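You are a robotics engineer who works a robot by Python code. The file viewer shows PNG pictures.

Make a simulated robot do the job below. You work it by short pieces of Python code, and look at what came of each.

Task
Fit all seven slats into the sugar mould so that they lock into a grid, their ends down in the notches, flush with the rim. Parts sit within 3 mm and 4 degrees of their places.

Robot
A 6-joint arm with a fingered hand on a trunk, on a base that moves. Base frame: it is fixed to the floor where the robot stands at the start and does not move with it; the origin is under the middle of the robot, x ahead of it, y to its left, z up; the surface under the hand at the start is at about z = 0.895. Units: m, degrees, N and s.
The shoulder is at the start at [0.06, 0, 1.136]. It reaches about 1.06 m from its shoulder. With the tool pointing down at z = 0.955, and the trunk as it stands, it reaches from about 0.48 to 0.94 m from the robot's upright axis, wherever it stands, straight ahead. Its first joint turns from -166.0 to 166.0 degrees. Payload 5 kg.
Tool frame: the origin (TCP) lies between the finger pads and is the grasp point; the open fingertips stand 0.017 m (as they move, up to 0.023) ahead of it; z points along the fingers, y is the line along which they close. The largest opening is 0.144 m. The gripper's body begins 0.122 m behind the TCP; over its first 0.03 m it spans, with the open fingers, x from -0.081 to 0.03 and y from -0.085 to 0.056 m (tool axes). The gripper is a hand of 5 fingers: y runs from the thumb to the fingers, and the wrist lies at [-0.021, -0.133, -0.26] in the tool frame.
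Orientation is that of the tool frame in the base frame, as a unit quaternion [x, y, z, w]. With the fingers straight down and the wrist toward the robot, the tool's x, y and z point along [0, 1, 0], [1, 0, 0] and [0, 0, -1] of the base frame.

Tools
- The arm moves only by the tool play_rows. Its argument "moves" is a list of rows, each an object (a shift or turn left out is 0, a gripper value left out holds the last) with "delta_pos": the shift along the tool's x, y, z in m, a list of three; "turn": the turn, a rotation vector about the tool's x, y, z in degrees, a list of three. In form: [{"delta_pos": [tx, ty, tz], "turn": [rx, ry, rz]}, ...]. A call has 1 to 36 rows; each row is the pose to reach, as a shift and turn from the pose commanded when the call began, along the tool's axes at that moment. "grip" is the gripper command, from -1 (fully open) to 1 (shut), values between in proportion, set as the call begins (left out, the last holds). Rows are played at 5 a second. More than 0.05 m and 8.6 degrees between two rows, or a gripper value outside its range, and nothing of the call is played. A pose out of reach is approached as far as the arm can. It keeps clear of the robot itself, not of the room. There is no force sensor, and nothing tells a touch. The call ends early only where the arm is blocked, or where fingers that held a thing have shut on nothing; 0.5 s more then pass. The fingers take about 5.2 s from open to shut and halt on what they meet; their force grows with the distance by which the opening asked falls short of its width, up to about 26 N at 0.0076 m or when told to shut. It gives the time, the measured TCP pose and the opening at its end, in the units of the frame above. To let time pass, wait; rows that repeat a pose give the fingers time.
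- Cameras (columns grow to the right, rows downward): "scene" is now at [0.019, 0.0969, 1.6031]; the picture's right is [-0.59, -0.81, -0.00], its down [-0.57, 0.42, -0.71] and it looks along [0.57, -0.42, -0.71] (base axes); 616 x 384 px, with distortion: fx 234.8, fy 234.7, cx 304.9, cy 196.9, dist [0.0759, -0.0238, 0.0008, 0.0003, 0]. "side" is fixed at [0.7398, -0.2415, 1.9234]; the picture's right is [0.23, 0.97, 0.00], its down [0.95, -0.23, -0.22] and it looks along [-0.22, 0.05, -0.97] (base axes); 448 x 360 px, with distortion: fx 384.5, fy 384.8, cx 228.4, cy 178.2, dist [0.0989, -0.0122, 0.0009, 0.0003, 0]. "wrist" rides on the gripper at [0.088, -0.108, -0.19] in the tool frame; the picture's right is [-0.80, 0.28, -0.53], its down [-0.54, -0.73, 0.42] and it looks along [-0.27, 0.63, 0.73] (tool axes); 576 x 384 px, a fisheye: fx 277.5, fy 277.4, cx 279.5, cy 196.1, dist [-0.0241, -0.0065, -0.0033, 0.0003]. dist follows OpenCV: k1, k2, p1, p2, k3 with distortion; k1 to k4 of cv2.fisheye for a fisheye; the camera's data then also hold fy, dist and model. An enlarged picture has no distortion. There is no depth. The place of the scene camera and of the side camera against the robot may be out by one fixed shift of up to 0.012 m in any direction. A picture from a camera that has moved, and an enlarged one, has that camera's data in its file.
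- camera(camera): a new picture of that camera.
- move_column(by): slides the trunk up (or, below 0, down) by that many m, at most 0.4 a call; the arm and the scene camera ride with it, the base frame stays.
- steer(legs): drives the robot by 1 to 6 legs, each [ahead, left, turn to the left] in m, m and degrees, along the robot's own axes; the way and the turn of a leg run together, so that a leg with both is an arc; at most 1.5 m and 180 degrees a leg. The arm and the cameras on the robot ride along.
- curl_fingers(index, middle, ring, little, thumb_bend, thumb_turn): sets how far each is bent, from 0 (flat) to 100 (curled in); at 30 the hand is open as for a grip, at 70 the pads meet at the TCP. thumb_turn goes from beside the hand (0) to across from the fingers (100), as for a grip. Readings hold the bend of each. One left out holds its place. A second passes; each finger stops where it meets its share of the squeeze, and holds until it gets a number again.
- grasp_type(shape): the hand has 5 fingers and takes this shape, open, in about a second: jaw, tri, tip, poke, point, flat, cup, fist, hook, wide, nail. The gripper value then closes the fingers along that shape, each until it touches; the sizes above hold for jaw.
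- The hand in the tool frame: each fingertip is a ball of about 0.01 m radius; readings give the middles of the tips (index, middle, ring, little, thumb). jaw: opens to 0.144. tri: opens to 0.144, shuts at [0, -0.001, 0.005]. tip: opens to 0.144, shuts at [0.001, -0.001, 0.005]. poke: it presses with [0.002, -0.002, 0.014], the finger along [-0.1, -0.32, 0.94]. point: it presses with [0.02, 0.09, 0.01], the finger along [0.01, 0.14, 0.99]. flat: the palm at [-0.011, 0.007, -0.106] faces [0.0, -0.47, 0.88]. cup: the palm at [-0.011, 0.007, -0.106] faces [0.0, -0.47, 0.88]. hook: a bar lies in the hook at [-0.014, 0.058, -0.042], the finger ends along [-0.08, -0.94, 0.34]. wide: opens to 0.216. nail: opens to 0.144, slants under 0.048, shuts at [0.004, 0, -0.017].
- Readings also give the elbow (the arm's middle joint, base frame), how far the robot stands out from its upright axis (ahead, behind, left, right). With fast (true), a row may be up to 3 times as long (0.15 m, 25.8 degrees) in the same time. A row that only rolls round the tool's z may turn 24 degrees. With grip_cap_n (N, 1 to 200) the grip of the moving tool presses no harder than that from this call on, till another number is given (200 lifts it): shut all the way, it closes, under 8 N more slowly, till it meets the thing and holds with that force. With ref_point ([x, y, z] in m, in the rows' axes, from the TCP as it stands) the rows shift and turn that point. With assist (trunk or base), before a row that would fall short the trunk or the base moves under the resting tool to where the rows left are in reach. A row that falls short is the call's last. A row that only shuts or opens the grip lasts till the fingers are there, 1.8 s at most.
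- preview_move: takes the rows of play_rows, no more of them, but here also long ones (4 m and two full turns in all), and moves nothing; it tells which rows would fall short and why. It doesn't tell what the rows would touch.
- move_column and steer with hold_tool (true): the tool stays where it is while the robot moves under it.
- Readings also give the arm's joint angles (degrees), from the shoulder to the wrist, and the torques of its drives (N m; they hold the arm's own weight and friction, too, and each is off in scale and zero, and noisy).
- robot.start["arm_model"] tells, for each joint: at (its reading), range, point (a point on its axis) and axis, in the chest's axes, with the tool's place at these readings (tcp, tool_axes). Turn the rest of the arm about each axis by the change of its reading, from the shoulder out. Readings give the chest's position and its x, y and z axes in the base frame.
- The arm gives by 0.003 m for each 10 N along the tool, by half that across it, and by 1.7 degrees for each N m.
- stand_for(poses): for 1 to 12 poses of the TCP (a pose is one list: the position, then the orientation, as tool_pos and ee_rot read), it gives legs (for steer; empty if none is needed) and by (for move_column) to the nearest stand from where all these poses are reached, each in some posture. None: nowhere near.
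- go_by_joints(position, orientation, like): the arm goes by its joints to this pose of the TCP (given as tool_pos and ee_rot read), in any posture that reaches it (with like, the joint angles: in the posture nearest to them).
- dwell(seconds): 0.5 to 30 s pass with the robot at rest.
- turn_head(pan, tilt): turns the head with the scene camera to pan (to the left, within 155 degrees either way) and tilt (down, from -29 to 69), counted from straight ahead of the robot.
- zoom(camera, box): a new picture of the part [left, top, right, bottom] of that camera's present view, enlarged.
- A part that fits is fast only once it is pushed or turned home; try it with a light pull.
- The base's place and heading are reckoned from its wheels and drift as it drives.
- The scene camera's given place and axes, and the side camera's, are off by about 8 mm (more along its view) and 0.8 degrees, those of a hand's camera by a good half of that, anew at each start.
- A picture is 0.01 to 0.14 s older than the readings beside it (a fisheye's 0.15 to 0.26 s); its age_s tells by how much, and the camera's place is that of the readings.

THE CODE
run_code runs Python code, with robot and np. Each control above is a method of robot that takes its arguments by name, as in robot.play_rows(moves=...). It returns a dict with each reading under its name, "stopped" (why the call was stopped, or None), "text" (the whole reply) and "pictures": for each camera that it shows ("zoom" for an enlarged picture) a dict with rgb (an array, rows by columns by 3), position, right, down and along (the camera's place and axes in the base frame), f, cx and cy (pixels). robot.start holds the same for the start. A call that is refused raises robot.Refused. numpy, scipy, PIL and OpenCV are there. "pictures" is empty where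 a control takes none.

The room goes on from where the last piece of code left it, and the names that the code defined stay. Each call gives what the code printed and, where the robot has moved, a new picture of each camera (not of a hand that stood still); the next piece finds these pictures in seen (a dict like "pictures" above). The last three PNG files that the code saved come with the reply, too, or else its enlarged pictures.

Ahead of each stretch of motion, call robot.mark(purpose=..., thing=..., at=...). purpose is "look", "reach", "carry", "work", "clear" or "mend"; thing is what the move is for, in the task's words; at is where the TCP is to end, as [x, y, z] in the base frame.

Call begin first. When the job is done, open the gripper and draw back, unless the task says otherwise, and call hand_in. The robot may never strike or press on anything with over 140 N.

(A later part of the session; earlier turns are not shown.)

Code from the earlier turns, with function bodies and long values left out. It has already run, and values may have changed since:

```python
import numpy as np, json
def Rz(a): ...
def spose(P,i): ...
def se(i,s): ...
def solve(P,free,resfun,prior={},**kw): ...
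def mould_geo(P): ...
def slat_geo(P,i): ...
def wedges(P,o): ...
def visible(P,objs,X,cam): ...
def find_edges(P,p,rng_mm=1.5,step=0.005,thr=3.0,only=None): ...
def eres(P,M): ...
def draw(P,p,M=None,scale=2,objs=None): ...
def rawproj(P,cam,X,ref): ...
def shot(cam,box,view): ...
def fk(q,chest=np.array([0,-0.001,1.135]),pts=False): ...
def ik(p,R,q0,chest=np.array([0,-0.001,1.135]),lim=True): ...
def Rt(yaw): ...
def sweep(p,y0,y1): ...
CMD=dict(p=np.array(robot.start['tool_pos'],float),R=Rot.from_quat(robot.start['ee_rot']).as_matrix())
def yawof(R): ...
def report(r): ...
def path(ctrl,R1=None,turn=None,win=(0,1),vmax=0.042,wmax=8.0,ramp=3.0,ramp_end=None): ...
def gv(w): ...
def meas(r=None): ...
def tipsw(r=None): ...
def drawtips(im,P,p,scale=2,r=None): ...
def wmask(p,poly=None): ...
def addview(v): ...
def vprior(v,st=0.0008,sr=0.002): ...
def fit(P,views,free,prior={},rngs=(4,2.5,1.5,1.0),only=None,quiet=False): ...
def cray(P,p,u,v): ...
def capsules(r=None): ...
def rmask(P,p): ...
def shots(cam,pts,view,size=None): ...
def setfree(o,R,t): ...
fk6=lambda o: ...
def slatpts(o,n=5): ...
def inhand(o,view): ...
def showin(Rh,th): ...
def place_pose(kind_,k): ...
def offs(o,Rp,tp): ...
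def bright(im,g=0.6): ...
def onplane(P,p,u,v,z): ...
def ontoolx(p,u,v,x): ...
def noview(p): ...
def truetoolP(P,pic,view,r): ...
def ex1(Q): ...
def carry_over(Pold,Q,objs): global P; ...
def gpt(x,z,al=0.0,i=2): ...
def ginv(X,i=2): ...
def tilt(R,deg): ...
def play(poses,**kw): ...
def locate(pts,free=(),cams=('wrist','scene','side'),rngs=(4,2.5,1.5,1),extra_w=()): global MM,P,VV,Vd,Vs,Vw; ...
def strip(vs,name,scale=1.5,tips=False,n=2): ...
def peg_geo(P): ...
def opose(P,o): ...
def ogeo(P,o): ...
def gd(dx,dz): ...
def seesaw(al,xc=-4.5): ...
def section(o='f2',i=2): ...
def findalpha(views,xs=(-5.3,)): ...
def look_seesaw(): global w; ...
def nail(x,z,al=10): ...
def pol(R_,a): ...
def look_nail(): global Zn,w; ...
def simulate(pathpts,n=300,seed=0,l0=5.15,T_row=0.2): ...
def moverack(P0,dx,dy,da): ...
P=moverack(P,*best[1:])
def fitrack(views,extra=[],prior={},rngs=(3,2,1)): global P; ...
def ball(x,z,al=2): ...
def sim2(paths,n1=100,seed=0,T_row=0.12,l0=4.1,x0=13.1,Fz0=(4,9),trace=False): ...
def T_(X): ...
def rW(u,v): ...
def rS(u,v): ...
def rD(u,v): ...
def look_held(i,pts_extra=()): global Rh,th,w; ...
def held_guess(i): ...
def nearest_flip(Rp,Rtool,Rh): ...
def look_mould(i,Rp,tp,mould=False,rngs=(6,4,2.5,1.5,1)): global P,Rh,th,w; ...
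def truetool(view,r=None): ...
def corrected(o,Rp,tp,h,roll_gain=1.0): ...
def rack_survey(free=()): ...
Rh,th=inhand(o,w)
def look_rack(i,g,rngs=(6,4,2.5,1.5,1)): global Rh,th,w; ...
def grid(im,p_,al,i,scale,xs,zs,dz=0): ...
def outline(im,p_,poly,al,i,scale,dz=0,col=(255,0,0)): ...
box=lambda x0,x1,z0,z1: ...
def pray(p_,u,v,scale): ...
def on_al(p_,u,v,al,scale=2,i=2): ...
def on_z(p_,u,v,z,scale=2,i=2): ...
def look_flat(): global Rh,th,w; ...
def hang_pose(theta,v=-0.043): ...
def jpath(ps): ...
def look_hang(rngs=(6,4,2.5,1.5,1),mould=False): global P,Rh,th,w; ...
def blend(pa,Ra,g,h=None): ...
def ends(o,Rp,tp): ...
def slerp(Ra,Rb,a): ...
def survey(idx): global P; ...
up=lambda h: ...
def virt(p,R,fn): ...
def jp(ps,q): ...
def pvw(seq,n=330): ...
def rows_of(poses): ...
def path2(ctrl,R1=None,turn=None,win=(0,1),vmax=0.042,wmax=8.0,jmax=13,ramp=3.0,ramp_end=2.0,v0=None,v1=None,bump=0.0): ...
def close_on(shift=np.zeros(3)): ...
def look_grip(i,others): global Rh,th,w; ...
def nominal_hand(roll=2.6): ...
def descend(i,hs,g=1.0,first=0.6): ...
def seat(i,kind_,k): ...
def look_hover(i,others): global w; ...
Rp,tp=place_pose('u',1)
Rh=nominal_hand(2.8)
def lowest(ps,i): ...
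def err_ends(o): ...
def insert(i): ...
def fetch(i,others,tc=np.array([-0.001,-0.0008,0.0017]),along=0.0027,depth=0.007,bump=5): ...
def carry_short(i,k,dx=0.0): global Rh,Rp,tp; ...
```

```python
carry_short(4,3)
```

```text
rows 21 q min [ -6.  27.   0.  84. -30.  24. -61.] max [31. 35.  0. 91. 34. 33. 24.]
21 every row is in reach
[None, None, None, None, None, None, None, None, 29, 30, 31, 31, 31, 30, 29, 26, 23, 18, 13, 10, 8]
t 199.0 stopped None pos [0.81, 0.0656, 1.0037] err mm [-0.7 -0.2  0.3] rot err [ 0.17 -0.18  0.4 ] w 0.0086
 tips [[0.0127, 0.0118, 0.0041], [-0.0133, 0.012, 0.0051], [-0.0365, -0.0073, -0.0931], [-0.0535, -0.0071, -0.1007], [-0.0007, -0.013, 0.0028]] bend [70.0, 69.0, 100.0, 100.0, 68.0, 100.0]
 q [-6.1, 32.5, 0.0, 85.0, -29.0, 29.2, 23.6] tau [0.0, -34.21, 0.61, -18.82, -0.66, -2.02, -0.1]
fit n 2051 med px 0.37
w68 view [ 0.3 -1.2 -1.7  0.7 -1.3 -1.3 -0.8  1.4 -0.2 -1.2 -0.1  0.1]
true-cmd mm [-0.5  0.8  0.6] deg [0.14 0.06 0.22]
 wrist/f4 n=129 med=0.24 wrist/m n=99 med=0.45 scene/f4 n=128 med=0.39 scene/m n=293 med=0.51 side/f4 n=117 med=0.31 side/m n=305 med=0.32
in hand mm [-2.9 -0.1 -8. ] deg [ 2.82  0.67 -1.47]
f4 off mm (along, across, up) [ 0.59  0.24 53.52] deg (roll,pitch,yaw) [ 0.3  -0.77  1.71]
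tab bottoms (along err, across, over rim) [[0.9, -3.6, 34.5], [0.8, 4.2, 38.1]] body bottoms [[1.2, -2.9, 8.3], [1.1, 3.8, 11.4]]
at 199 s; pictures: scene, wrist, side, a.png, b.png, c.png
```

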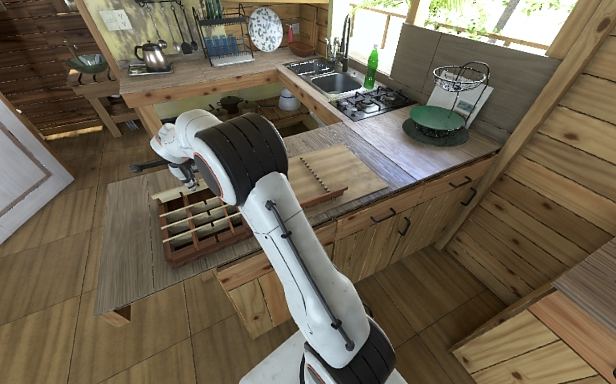

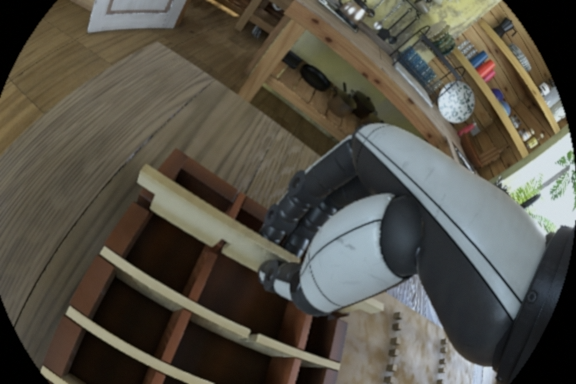

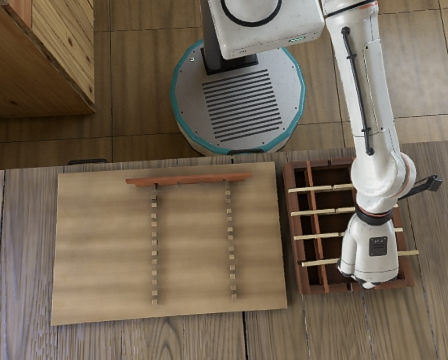

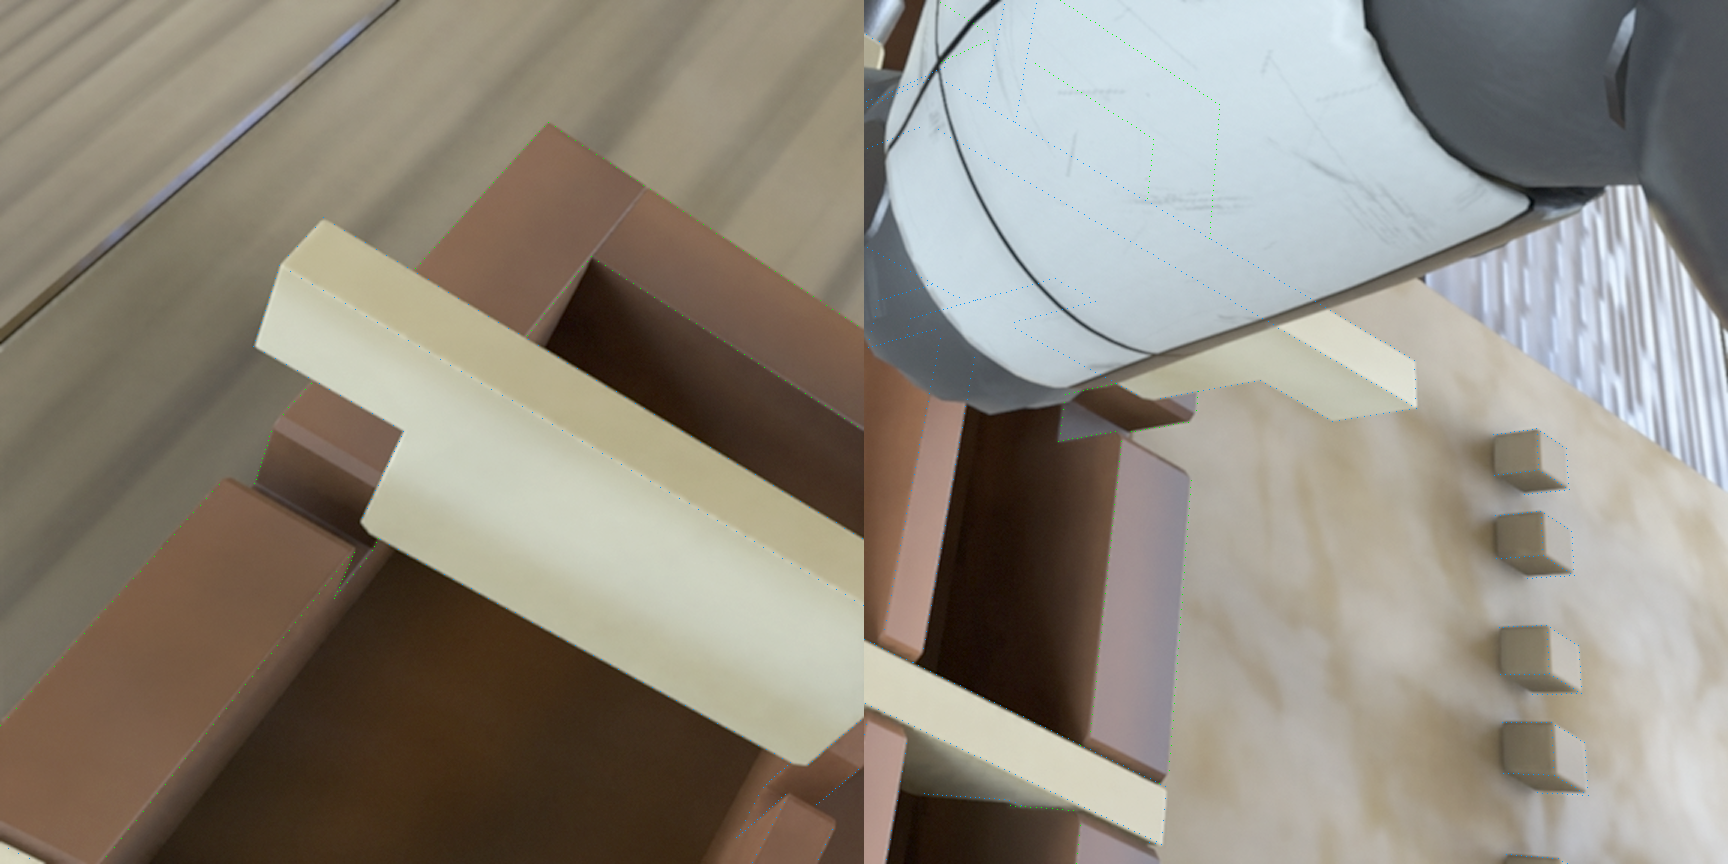

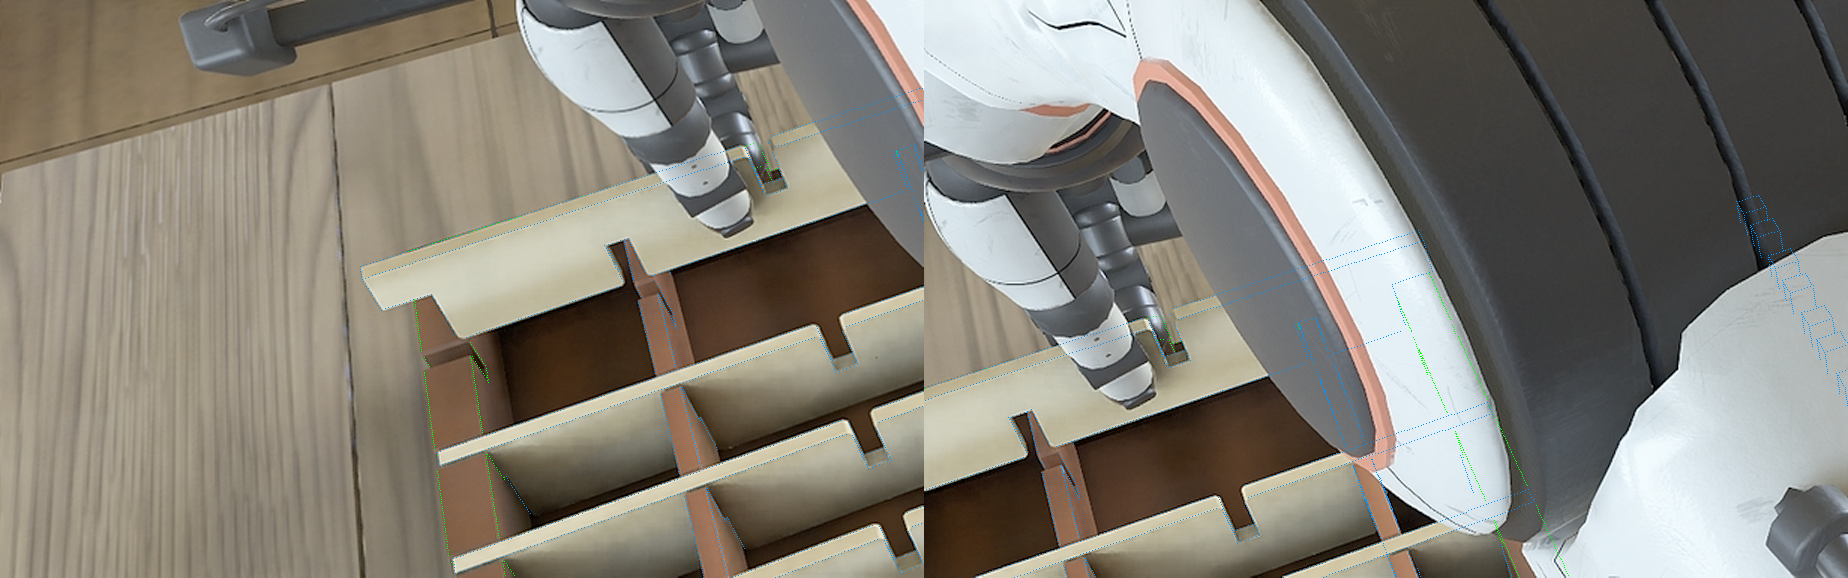

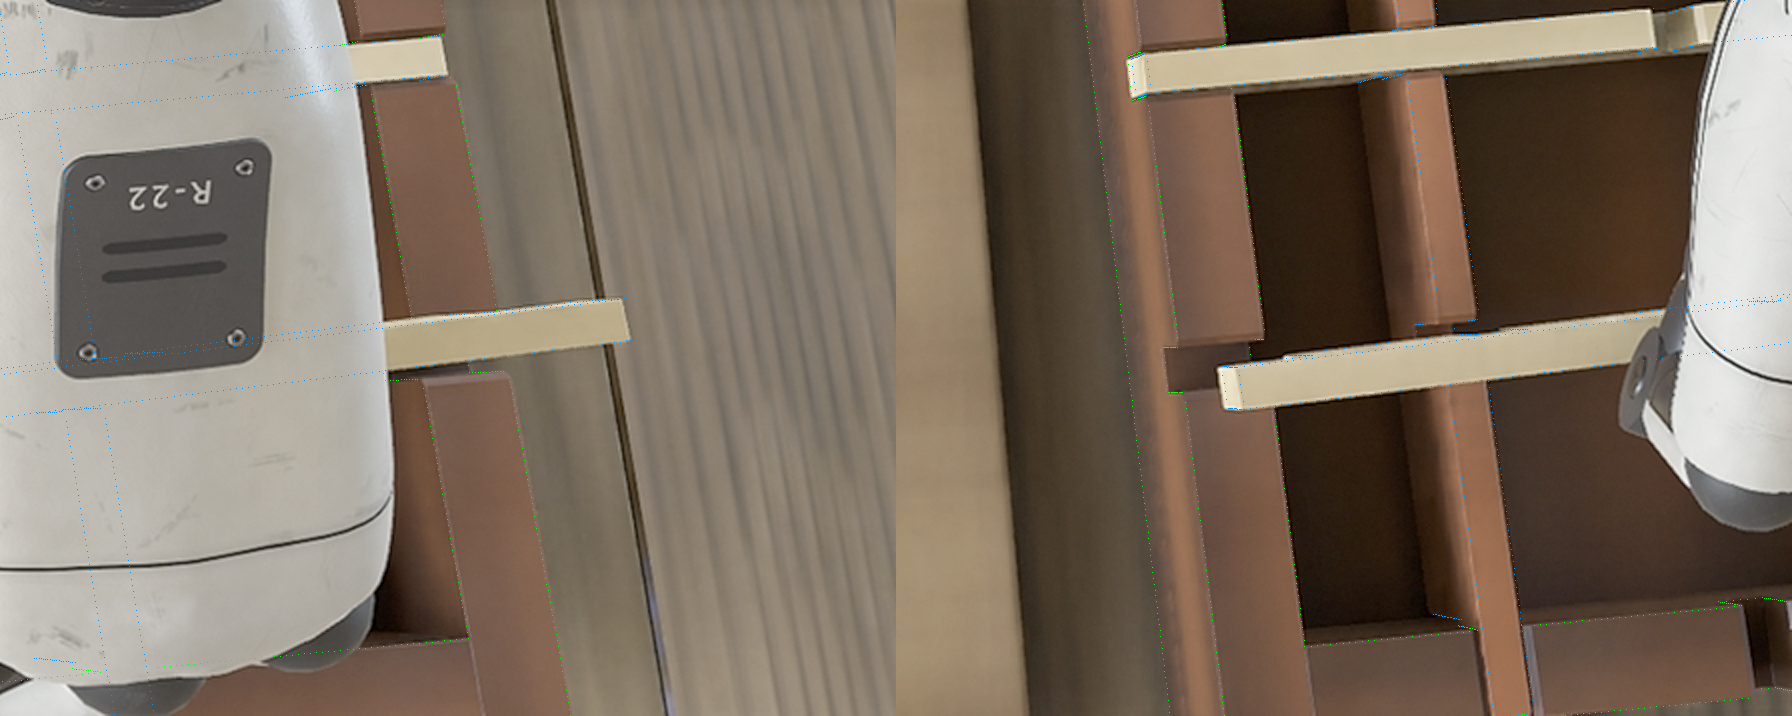

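```python
insert(4)
```

```text
t 201.1 stopped None pos [0.81, 0.0642, 0.9744] err mm [-1.  -0.8 -0.1] rot err [-0.02  0.16  0.12] w 0.0087
 tips [[0.0127, 0.0118, 0.0041], [-0.0133, 0.012, 0.0051], [-0.0365, -0.0073, -0.0931], [-0.0535, -0.0071, -0.1007], [-0.0007, -0.013, 0.0028]] bend [70.0, 69.0, 100.0, 100.0, 68.0, 100.0]
 q [-6.9, 34.7, 0.0, 85.9, -36.5, 27.6, 33.3] tau [-1.23, -33.41, -0.37, -17.81, -1.0, -1.73, -0.01]
fit n 2022 med px 0.34
w69 view [ 0.5 -1.7 -0.7  7.6  0.7  3.  -0.9  1.5  0.5 -1.3  0.1  0. ]
true-cmd mm [-0.5 -0.5  1. ] deg [-0.08  0.61 -0.05]
 wrist/f4 n=113 med=0.17 wrist/m n=88 med=1.69 scene/f4 n=110 med=0.25 scene/m n=310 med=0.41 side/f4 n=95 med=0.28 side/m n=264 med=0.29
in hand mm [-2.9 -0.2 -8.1] deg [ 2.78  0.79 -1.71]
f4 off mm (along, across, up) [-1.28 -0.17 25.11] deg (roll,pitch,yaw) [ 0.47  0.2  -0.03]
tab bottoms (along err, across, over rim) [[-1.3, 0.0, 8.3], [-1.3, -0.1, 7.4]] body bottoms [[-1.4, 0.2, -18.2], [-1.4, 0.1, -19.0]]
t 203.4 stopped None pos [0.8112, 0.0666, 0.9494] err mm [ 0.1  0.4 -0. ] rot err [ 0.07  0.02 -0.05] w 0.0086
 tips [[0.0127, 0.0118, 0.0041], [-0.0133, 0.012, 0.0051], [-0.0365, -0.0073, -0.0931], [-0.0535, -0.0071, -0.1007], [-0.0007, -0.013, 0.0028]] bend [70.0, 69.0, 100.0, 100.0, 68.0, 100.0]
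 q [-7.0, 36.3, 0.0, 87.3, -40.4, 24.1, 39.5] tau [-1.08, -33.73, -1.2, -17.52, -0.77, -1.57, -0.12]
fit n 1977 med px 0.3
w70 view [-0.4 -0.2 -0.8 -0.8 -4.1  0.7 -1.3  1.6  0.6 -1.2 -0.4 -0.5]
true-cmd mm [ 0.  -0.5  1.4] deg [-0.27 -0.11 -0.09]
 wrist/f4 n=103 med=0.22 wrist/m n=122 med=0.37 scene/f4 n=67 med=0.21 scene/m n=310 med=0.40 side/f4 n=85 med=0.19 side/m n=277 med=0.32
in hand mm [-2.8 -0.3 -8.2] deg [ 2.88  0.69 -1.79]
f4 off mm (along, across, up) [ 0.12 -0.32  0.52] deg (roll,pitch,yaw) [-0.59  0.19  0.04]
tab bottoms (along err, across, over rim) [[0.1, -0.6, -16.3], [0.1, -0.4, -17.1]] body bottoms [[-0.0, -0.9, -42.8], [-0.0, -0.7, -43.5]]
at 203 s; pictures: scene, wrist, side, a.png, b.png, c.png
```

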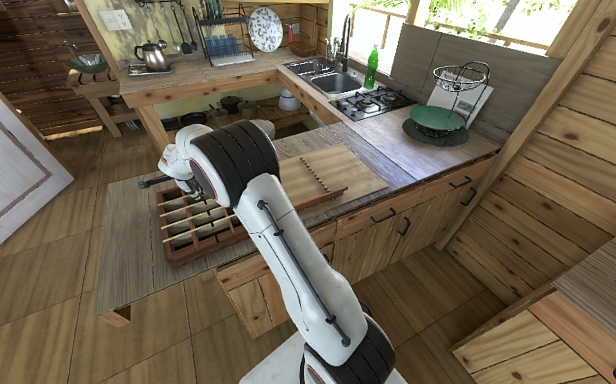

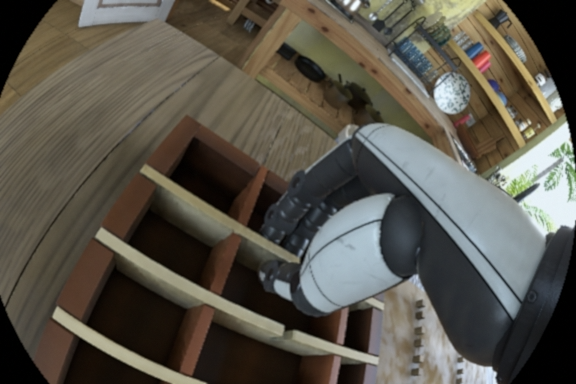

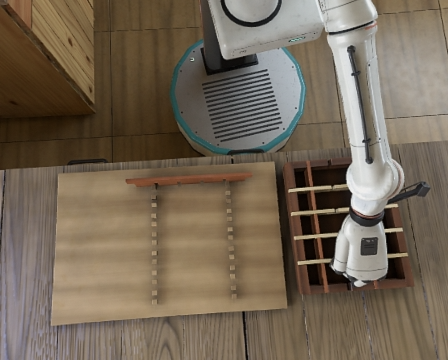

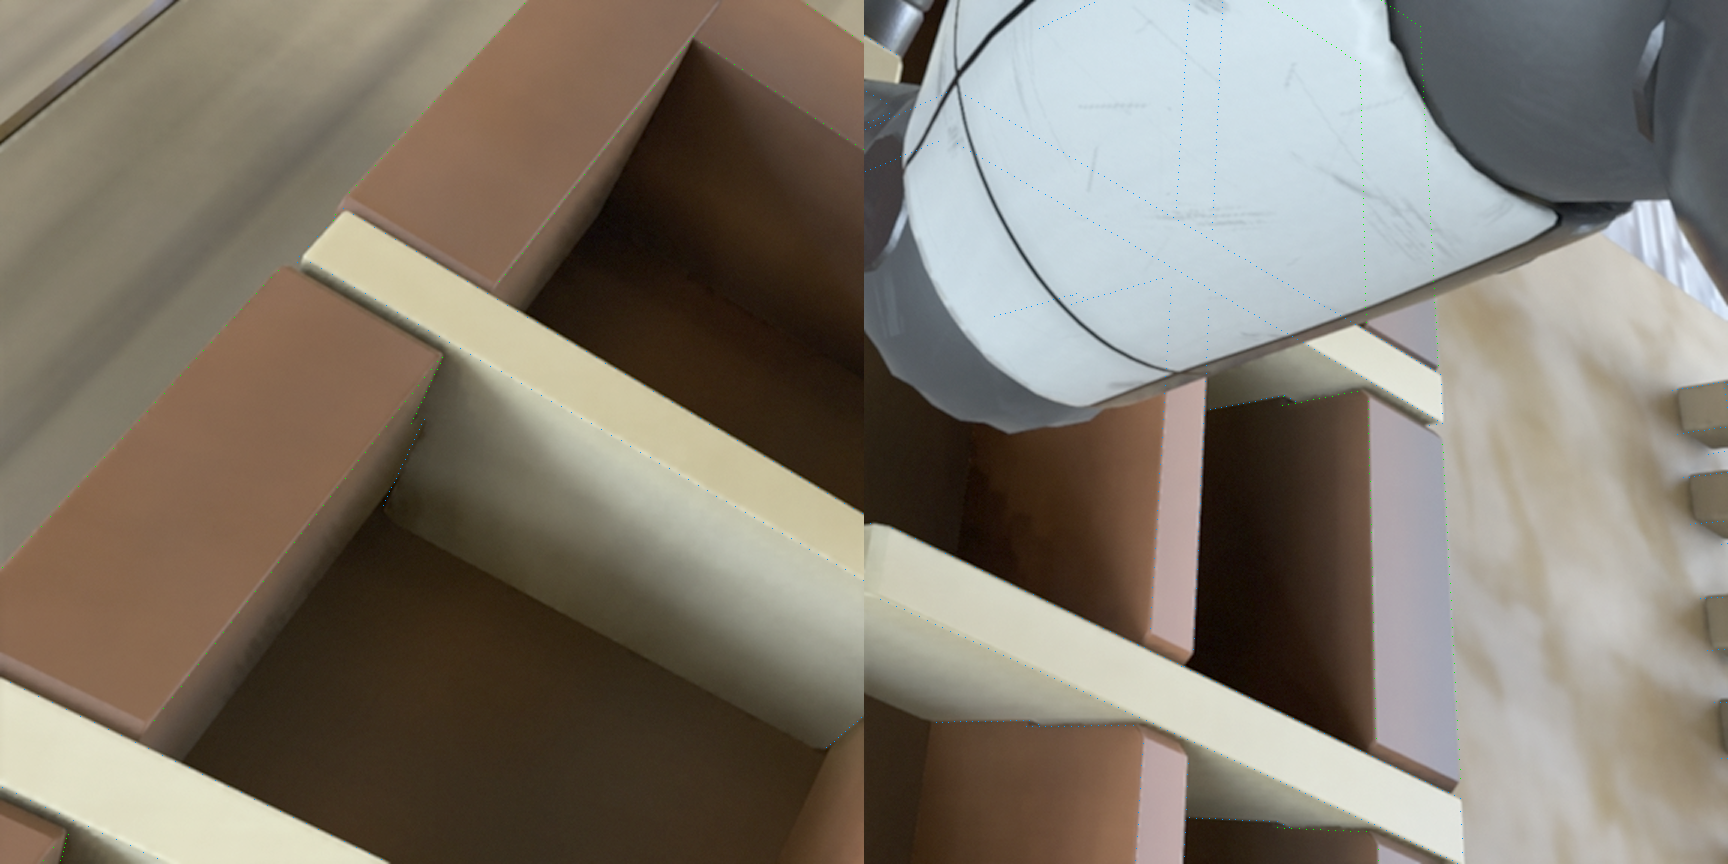

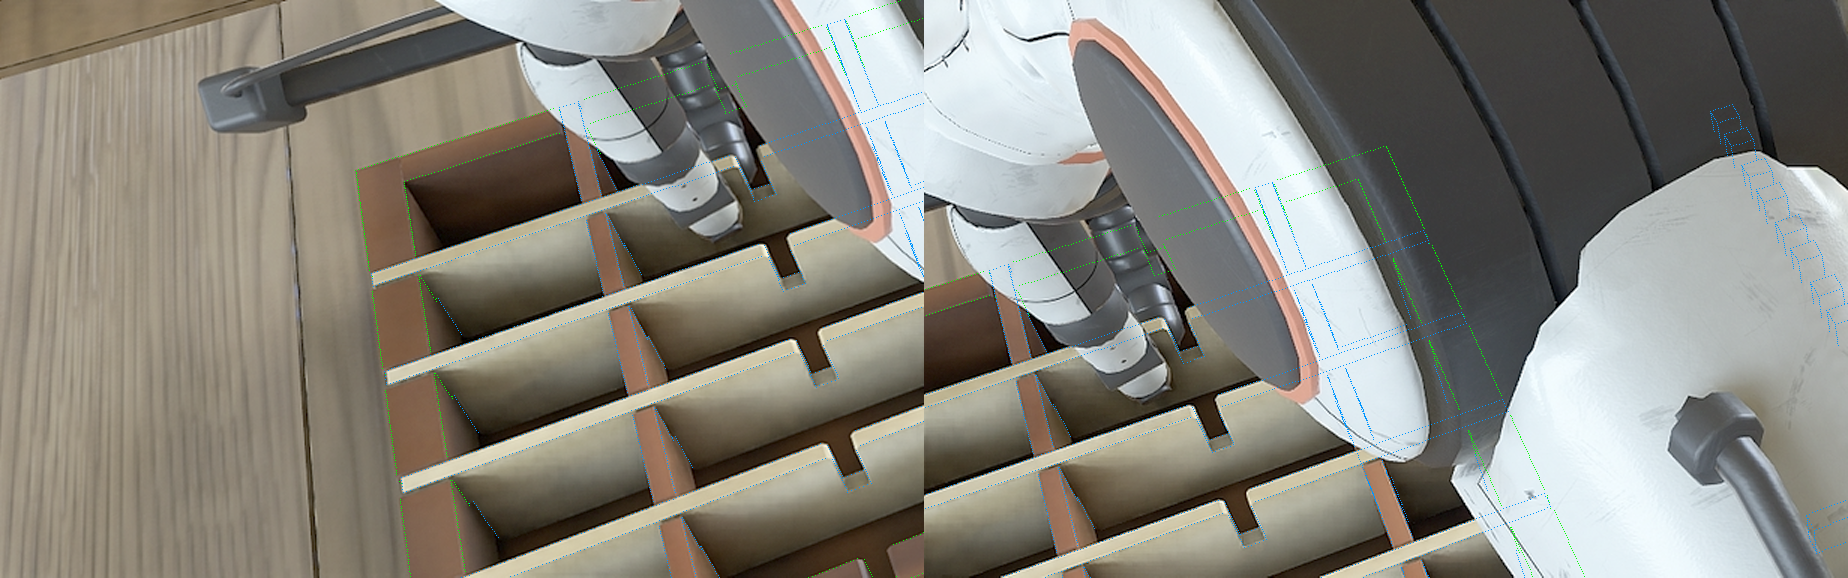

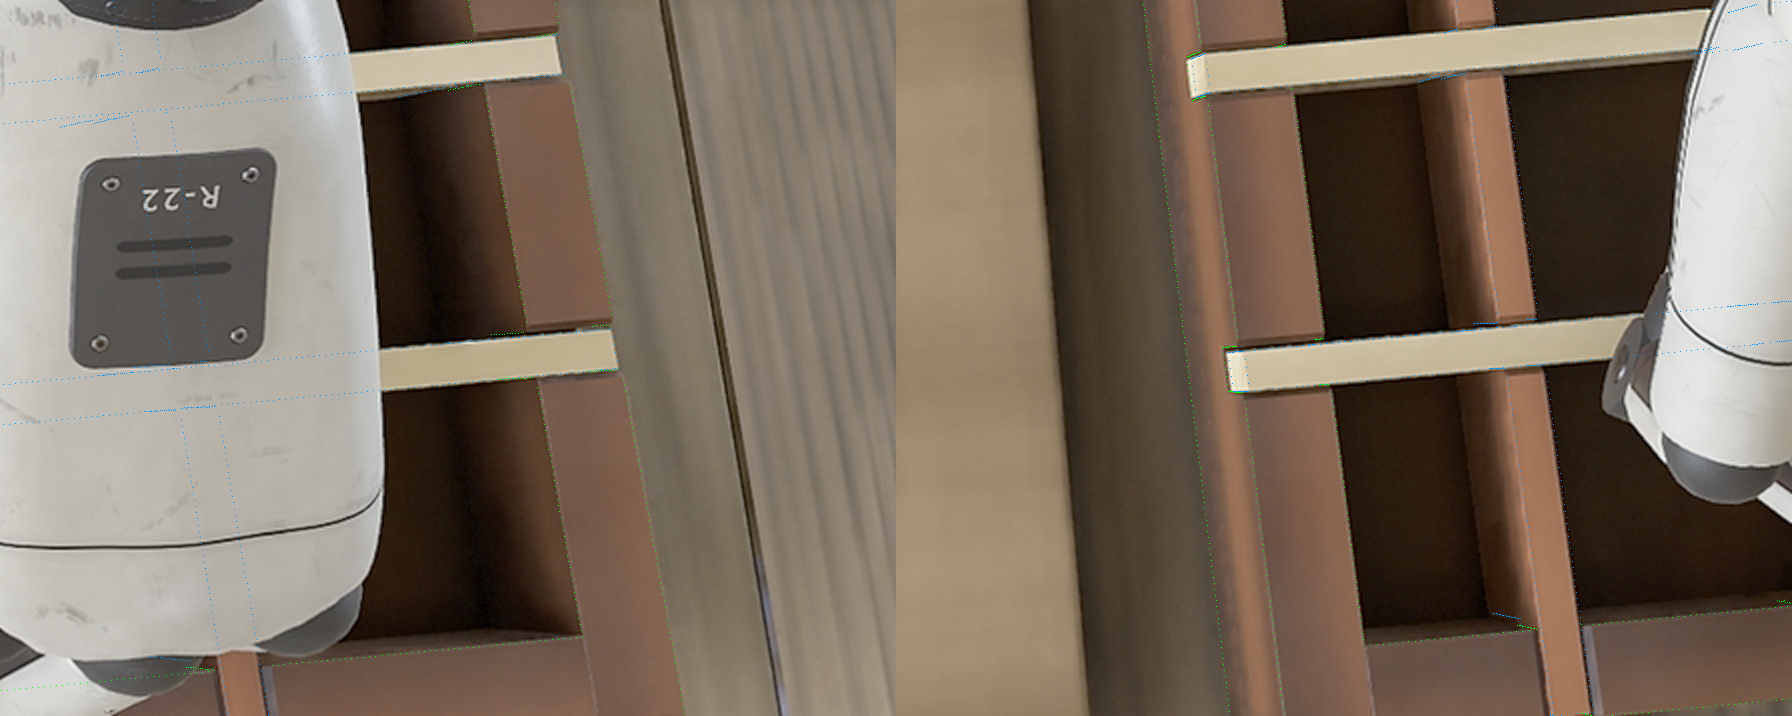

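```python
seat(4,'u',3)
vd,vs=survey([0]);section('f0',0)
p0=CMD['p'].copy();tc=np.array([-0.0011,-0.0006,0.0018]);Rs,ts=spose(P,0)
Rg=tilt(Rt(np.degrees(P['f0a'])-90),-3)
g=gpt(-3.4,43.7-4.5,1.2,0)-tc
ps=path2([p0+up(.03),p0+up(.058),g+up(.068),g+up(.035),g],Rg,win=(0.03,0.04),v1=(0.005,0.22),bump=8)
pv=pvw(ps);assert 'every row' in pv['text']
robot.mark(purpose='clear',thing='short slat in the mould',at=(p0+up(.04)).tolist())
r=play([(p0,CMD['R'])],grip=gv(0.017));T=np.array(r['fingertips']);assert min(T[0,1],T[1,1])-T[4,1]>0.033
robot.mark(purpose='reach',thing='long slat, slots down',at=g.tolist())
r=play(ps);assert not r['stopped']
p,R=look_hover(0,[])
```

```text
fit n 1462 med px 0.25
f0 off mm (along, across, up) [-0.06  4.17 -0.32] deg (roll,pitch,yaw) [-7.41 -0.03 -0.02]
-0.098 [[-2.5, -0.5], [5.4, 0.5], [-0.2, 43.8], [-8.2, 42.8]]
0.098 [[-2.5, -0.4], [5.5, 0.6], [-0.2, 43.9], [-8.1, 42.9]]
rows 22 q min [  -7.    5.    0.   85.  -40.   24. -102.] max [ 42.  37.   0. 126.  66.  31.  39.]
22 every row is in reach
t 204.9 stopped None pos [0.8113, 0.0666, 0.9497] err mm [0.2 0.4 0.3] rot err [-0.03 -0.05  0.11] w 0.0149
 tips [[0.0126, 0.0176, 0.006], [-0.0117, 0.0176, 0.0047], [-0.0359, -0.0101, -0.0828], [-0.0522, -0.0119, -0.0898], [0.0002, -0.0189, 0.005]] bend [65.0, 65.0, 97.0, 97.0, 66.0, 100.0]
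 q [-7.0, 36.3, 0.0, 87.3, -40.4, 24.1, 39.4] tau [-1.59, -33.81, -0.39, -18.05, -0.62, -1.58, -0.17]
t 210.2 stopped None pos [0.5164, -0.2792, 0.9464] err mm [-1.1  0.1  2.3] rot err [0.12 0.22 0.21] w 0.0139
 tips [[0.0126, 0.0181, 0.0059], [-0.0121, 0.0183, 0.0064], [-0.0346, -0.0098, -0.079], [-0.0515, -0.0113, -0.0886], [0.0002, -0.0189, 0.005]] bend [65.0, 65.0, 95.0, 96.0, 66.0, 100.0]
 q [41.6, 11.1, 0.0, 126.4, 64.8, 24.0, -100.8] tau [-1.25, -21.06, 0.21, -15.46, 0.82, 0.58, -0.22]
fit n 1296 med px 0.36
w72 view [ 2.   0.6  0.2  3.7  4.1  1.5 -0.  -0.6 -1.7  1.1 -0.4 -1.2]
true-cmd mm [-2.3 -1.7  2.5] deg [0.29 0.37 0.2 ]
tips in slat [[12.6, -16.9, -10.7], [-12.1, -17.1, -11.3], [0.1, 19.9, -6.8]] tcp [-0.1  0.6 -3.4]
at 210 s; pictures: scene, wrist, side, a.png
```

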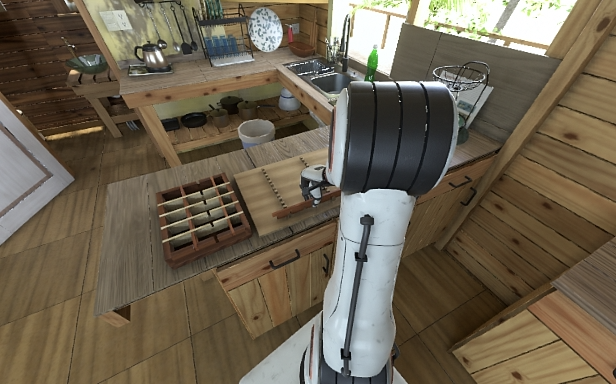

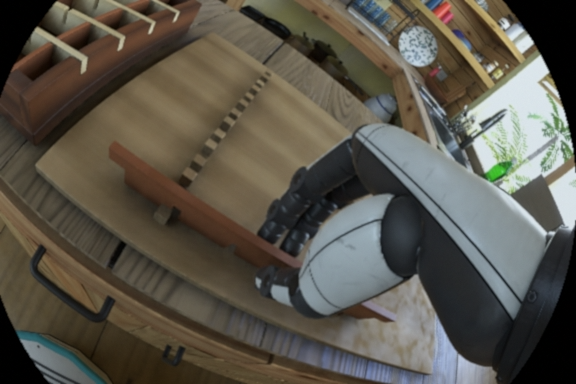

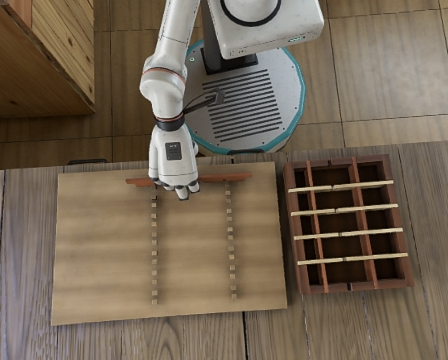

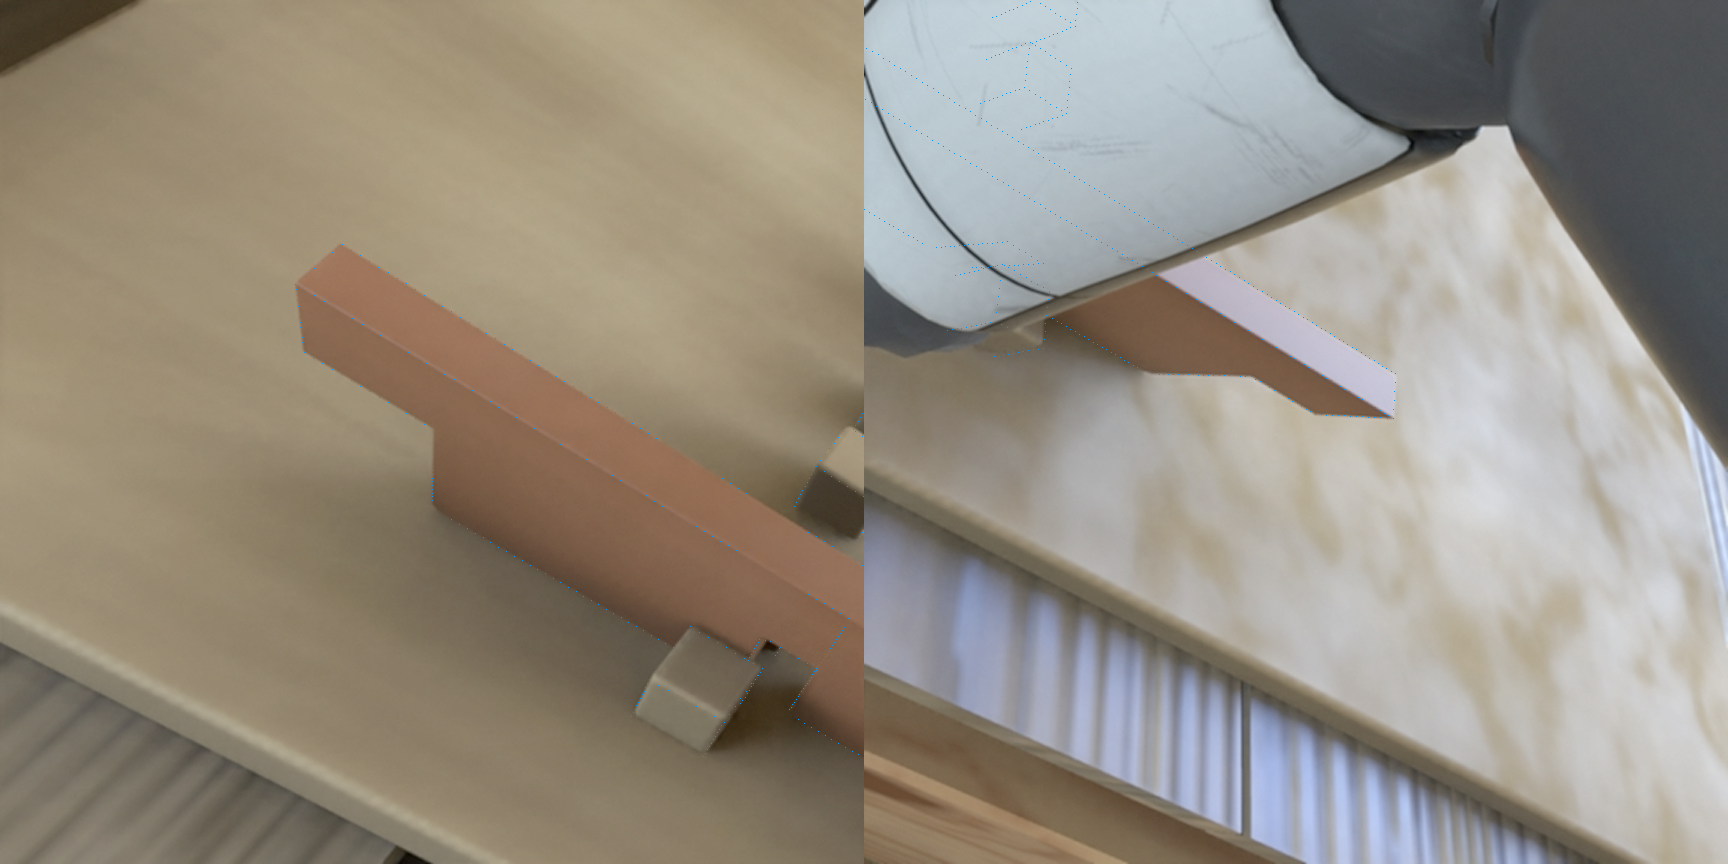

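```python
g=CMD['p']+(gpt(1.0,43.7-4.5,1.0,0)-p);p0=CMD['p'].copy()
r=play([(p0*0.5+g*0.5,CMD['R']),(g,CMD['R'])])
r=close_on()
setfree('f0',Rs,ts-Rs[:,1]*0.0007)
look_grip(0,[6])
```

```text
t 211.1 stopped None pos [0.5213, -0.2788, 0.9431] err mm [-1.7  0.3 -0.3] rot err [0.12 0.22 0.21] w 0.0139
 tips [[0.0126, 0.0181, 0.0059], [-0.0121, 0.0183, 0.0064], [-0.0346, -0.0098, -0.079], [-0.0515, -0.0113, -0.0886], [0.0002, -0.0189, 0.005]] bend [65.0, 65.0, 95.0, 96.0, 66.0, 100.0]
 q [41.0, 11.8, 0.0, 125.6, 64.9, 23.6, -100.2] tau [-0.56, -20.99, 0.05, -15.27, 0.51, 0.59, -0.03]
t 212.7 stopped None pos [0.5212, -0.2789, 0.943] err mm [-1.8  0.2 -0.4] rot err [0.04 0.15 0.12] w 0.0032
 tips [[0.0123, 0.0122, 0.0066], [-0.0117, 0.0124, 0.0053], [-0.0361, -0.0094, -0.0895], [-0.0531, -0.0089, -0.0981], [0.0003, -0.0124, 0.0033]] bend [69.0, 69.0, 100.0, 100.0, 69.0, 100.0]
 q [41.1, 11.9, 0.0, 125.7, 65.0, 23.6, -100.3] tau [-0.89, -22.06, -0.2, -14.81, 0.93, 0.58, -0.13]
fit n 4461 med px 0.4
w73 view [ 0.4  0.6 -0.2  1.6  2.6  0.9 -0.1 -0.5 -1.5  1.1 -0.2 -0.5]
true-cmd mm [-2.  -0.5  1.5] deg [0.2  0.33 0.11]
in hand mm [-2.3  0.3 -5.4] deg [ 2.96 -0.22 -0.11]
f0 off mm (along, across, up) [ 0.02 -1.2  -0.11] deg (roll,pitch,yaw) [0.32 0.09 0.19]
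tips in slat [[14.6, -12.5, -11.3], [-9.4, -12.6, -10.1], [2.6, 12.3, -9.4]]
at 213 s; pictures: scene, wrist, side, a.png
```

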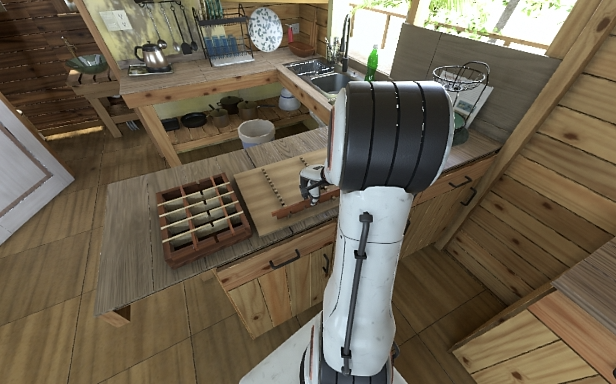

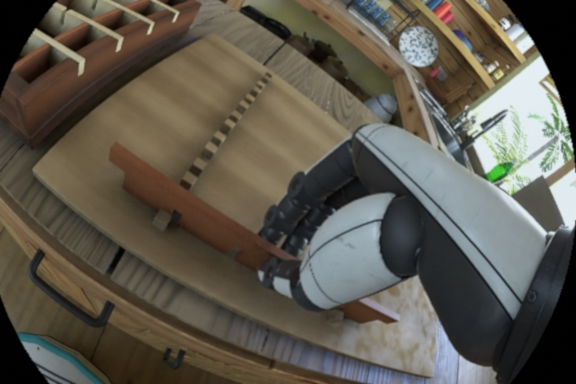

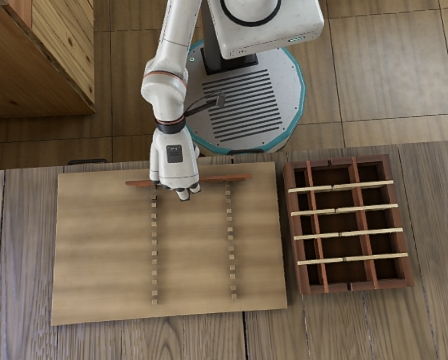

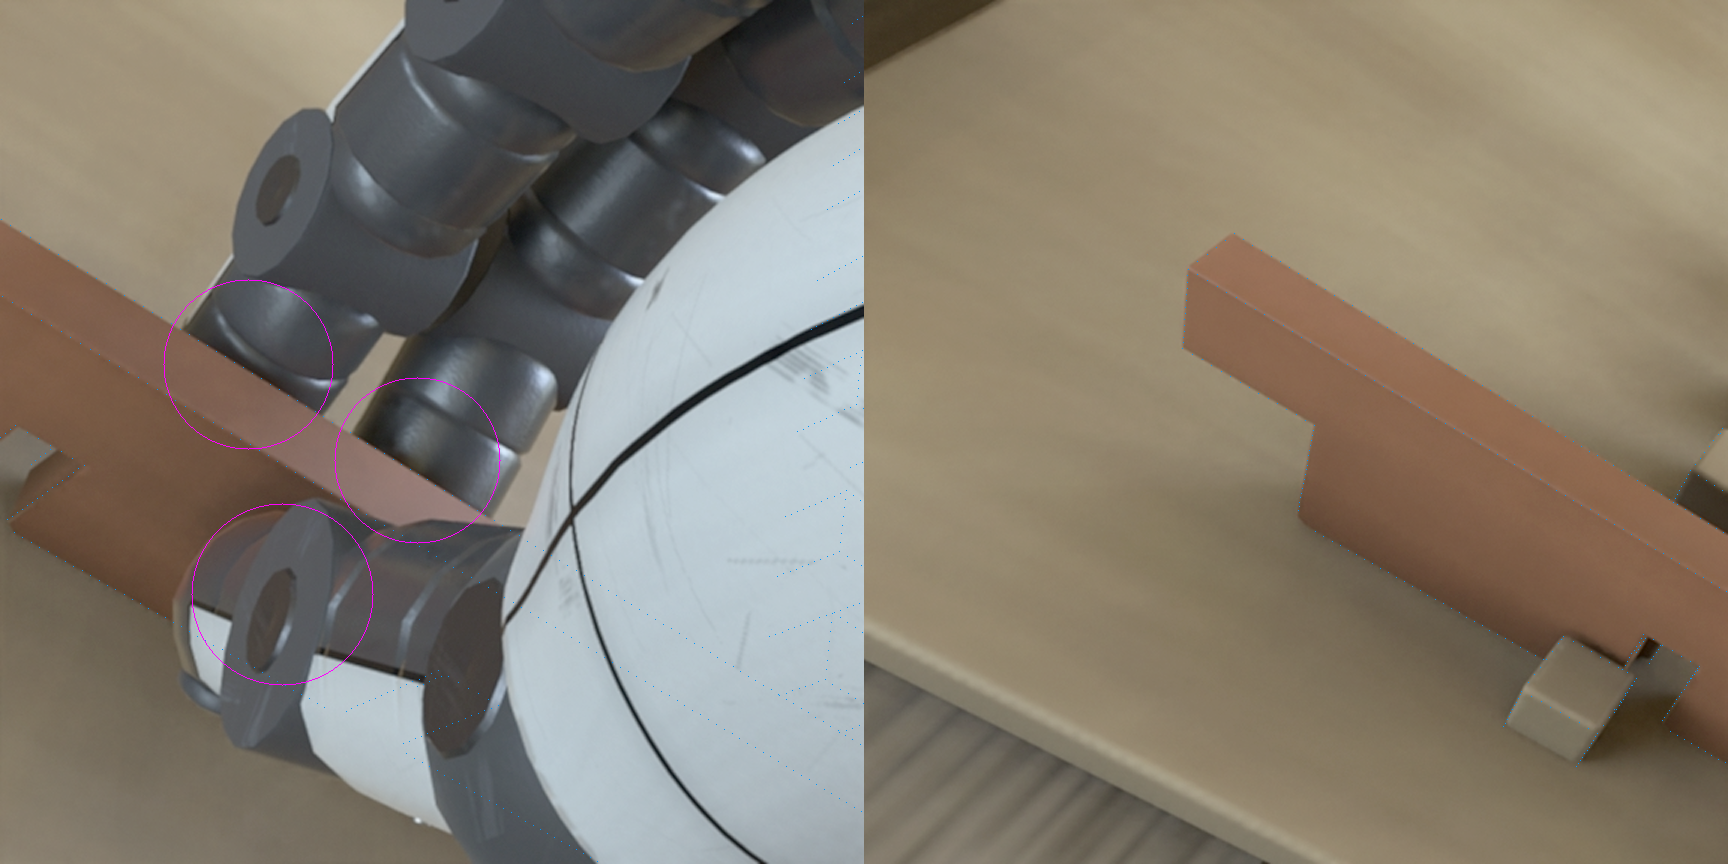

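```python
Rp,tp=place_pose('v',1);Rp=Rp@Rz(np.pi);Rh=nominal_hand(2.9)
Rg=Rp@Rh.T;tg=tp-Rg@th+up(0.053)+[0.002,0.0,0];p0=CMD['p'].copy();print(yawof(Rg))
robot.mark(purpose='carry',thing='long slat, slots down',at=(tp-Rg@th).tolist())
dx=-0.001
ps=path2([p0+[dx,0,.02],p0+[dx,0,.05],p0+[dx,0,.085],tg+up(.027),tg],Rg,win=(0.06,0.025),vmax=0.03,wmax=6.5,jmax=12,ramp=2,ramp_end=3,v0=(0.008,0.3),v1=(0.007,0.33),bump=4)
pv=pvw(ps);lw=lowest(ps,0);print(lw)
assert 'every row' in pv['text'] and min(x for x in lw[:-5] if x is not None)>20
r=play(ps)
held_guess(0);look_mould(0,Rp,tp,rngs=(10,8,6,4,2.5,1.5,1));ends('f0',Rp,tp)
```

```text
81.33349559224811
rows 26 q min [   8.    4.    0.   69.   15.   23. -131.] max [ 41.  42.   0. 126.  66.  89. -77.]
26 every row is in reach
[None, None, None, None, None, None, None, None, None, 32, 33, 33, 34, 34, 34, 34, 34, 33, 32, 30, 27, 24, 19, 14, 10, 9]
t 218.5 stopped None pos [0.7162, 0.0582, 1.0063] err mm [-1.   1.   0.2] rot err [ 0.09 -0.01 -0.28] w 0.0032
 tips [[0.0128, 0.0125, 0.0057], [-0.0117, 0.0124, 0.0053], [-0.0359, -0.0063, -0.0934], [-0.0529, -0.0074, -0.1007], [0.0003, -0.0124, 0.0033]] bend [69.0, 69.0, 100.0, 100.0, 69.0, 100.0]
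 q [7.9, 41.4, 0.0, 70.2, 17.0, 86.6, -128.8] tau [-0.24, -33.5, -0.54, -17.03, 2.22, 1.6, -0.21]
fit n 4055 med px 0.41
w74 view [ 0.1 -1.4 -1.9  4.5  2.4  2.6 -1.2  1.5  0.9 -1.3 -0.2 -0.2]
true-cmd mm [-2.3  0.8  1.7] deg [-0.22  0.06 -0.37]
 wrist/f0 n=187 med=0.31 wrist/m n=259 med=0.85 scene/f0 n=305 med=0.27 scene/m n=617 med=0.39 side/f0 n=92 med=0.85 side/m n=345 med=0.40
in hand mm [-2.5 -0.3 -6.1] deg [ 2.52 -0.21  0.23]
f0 off mm (along, across, up) [ 0.18 -0.13 55.36] deg (roll,pitch,yaw) [-0.16  0.18 -0.6 ]
tab bottoms (along err, across, over rim) [[0.1, 1.5, 38.7], [0.1, -1.9, 37.6]] body bottoms [[0.0, 1.3, 12.1], [0.0, -1.8, 11.2]]
at 219 s; pictures: scene, wrist, side, a.png, b.png, c.png
```

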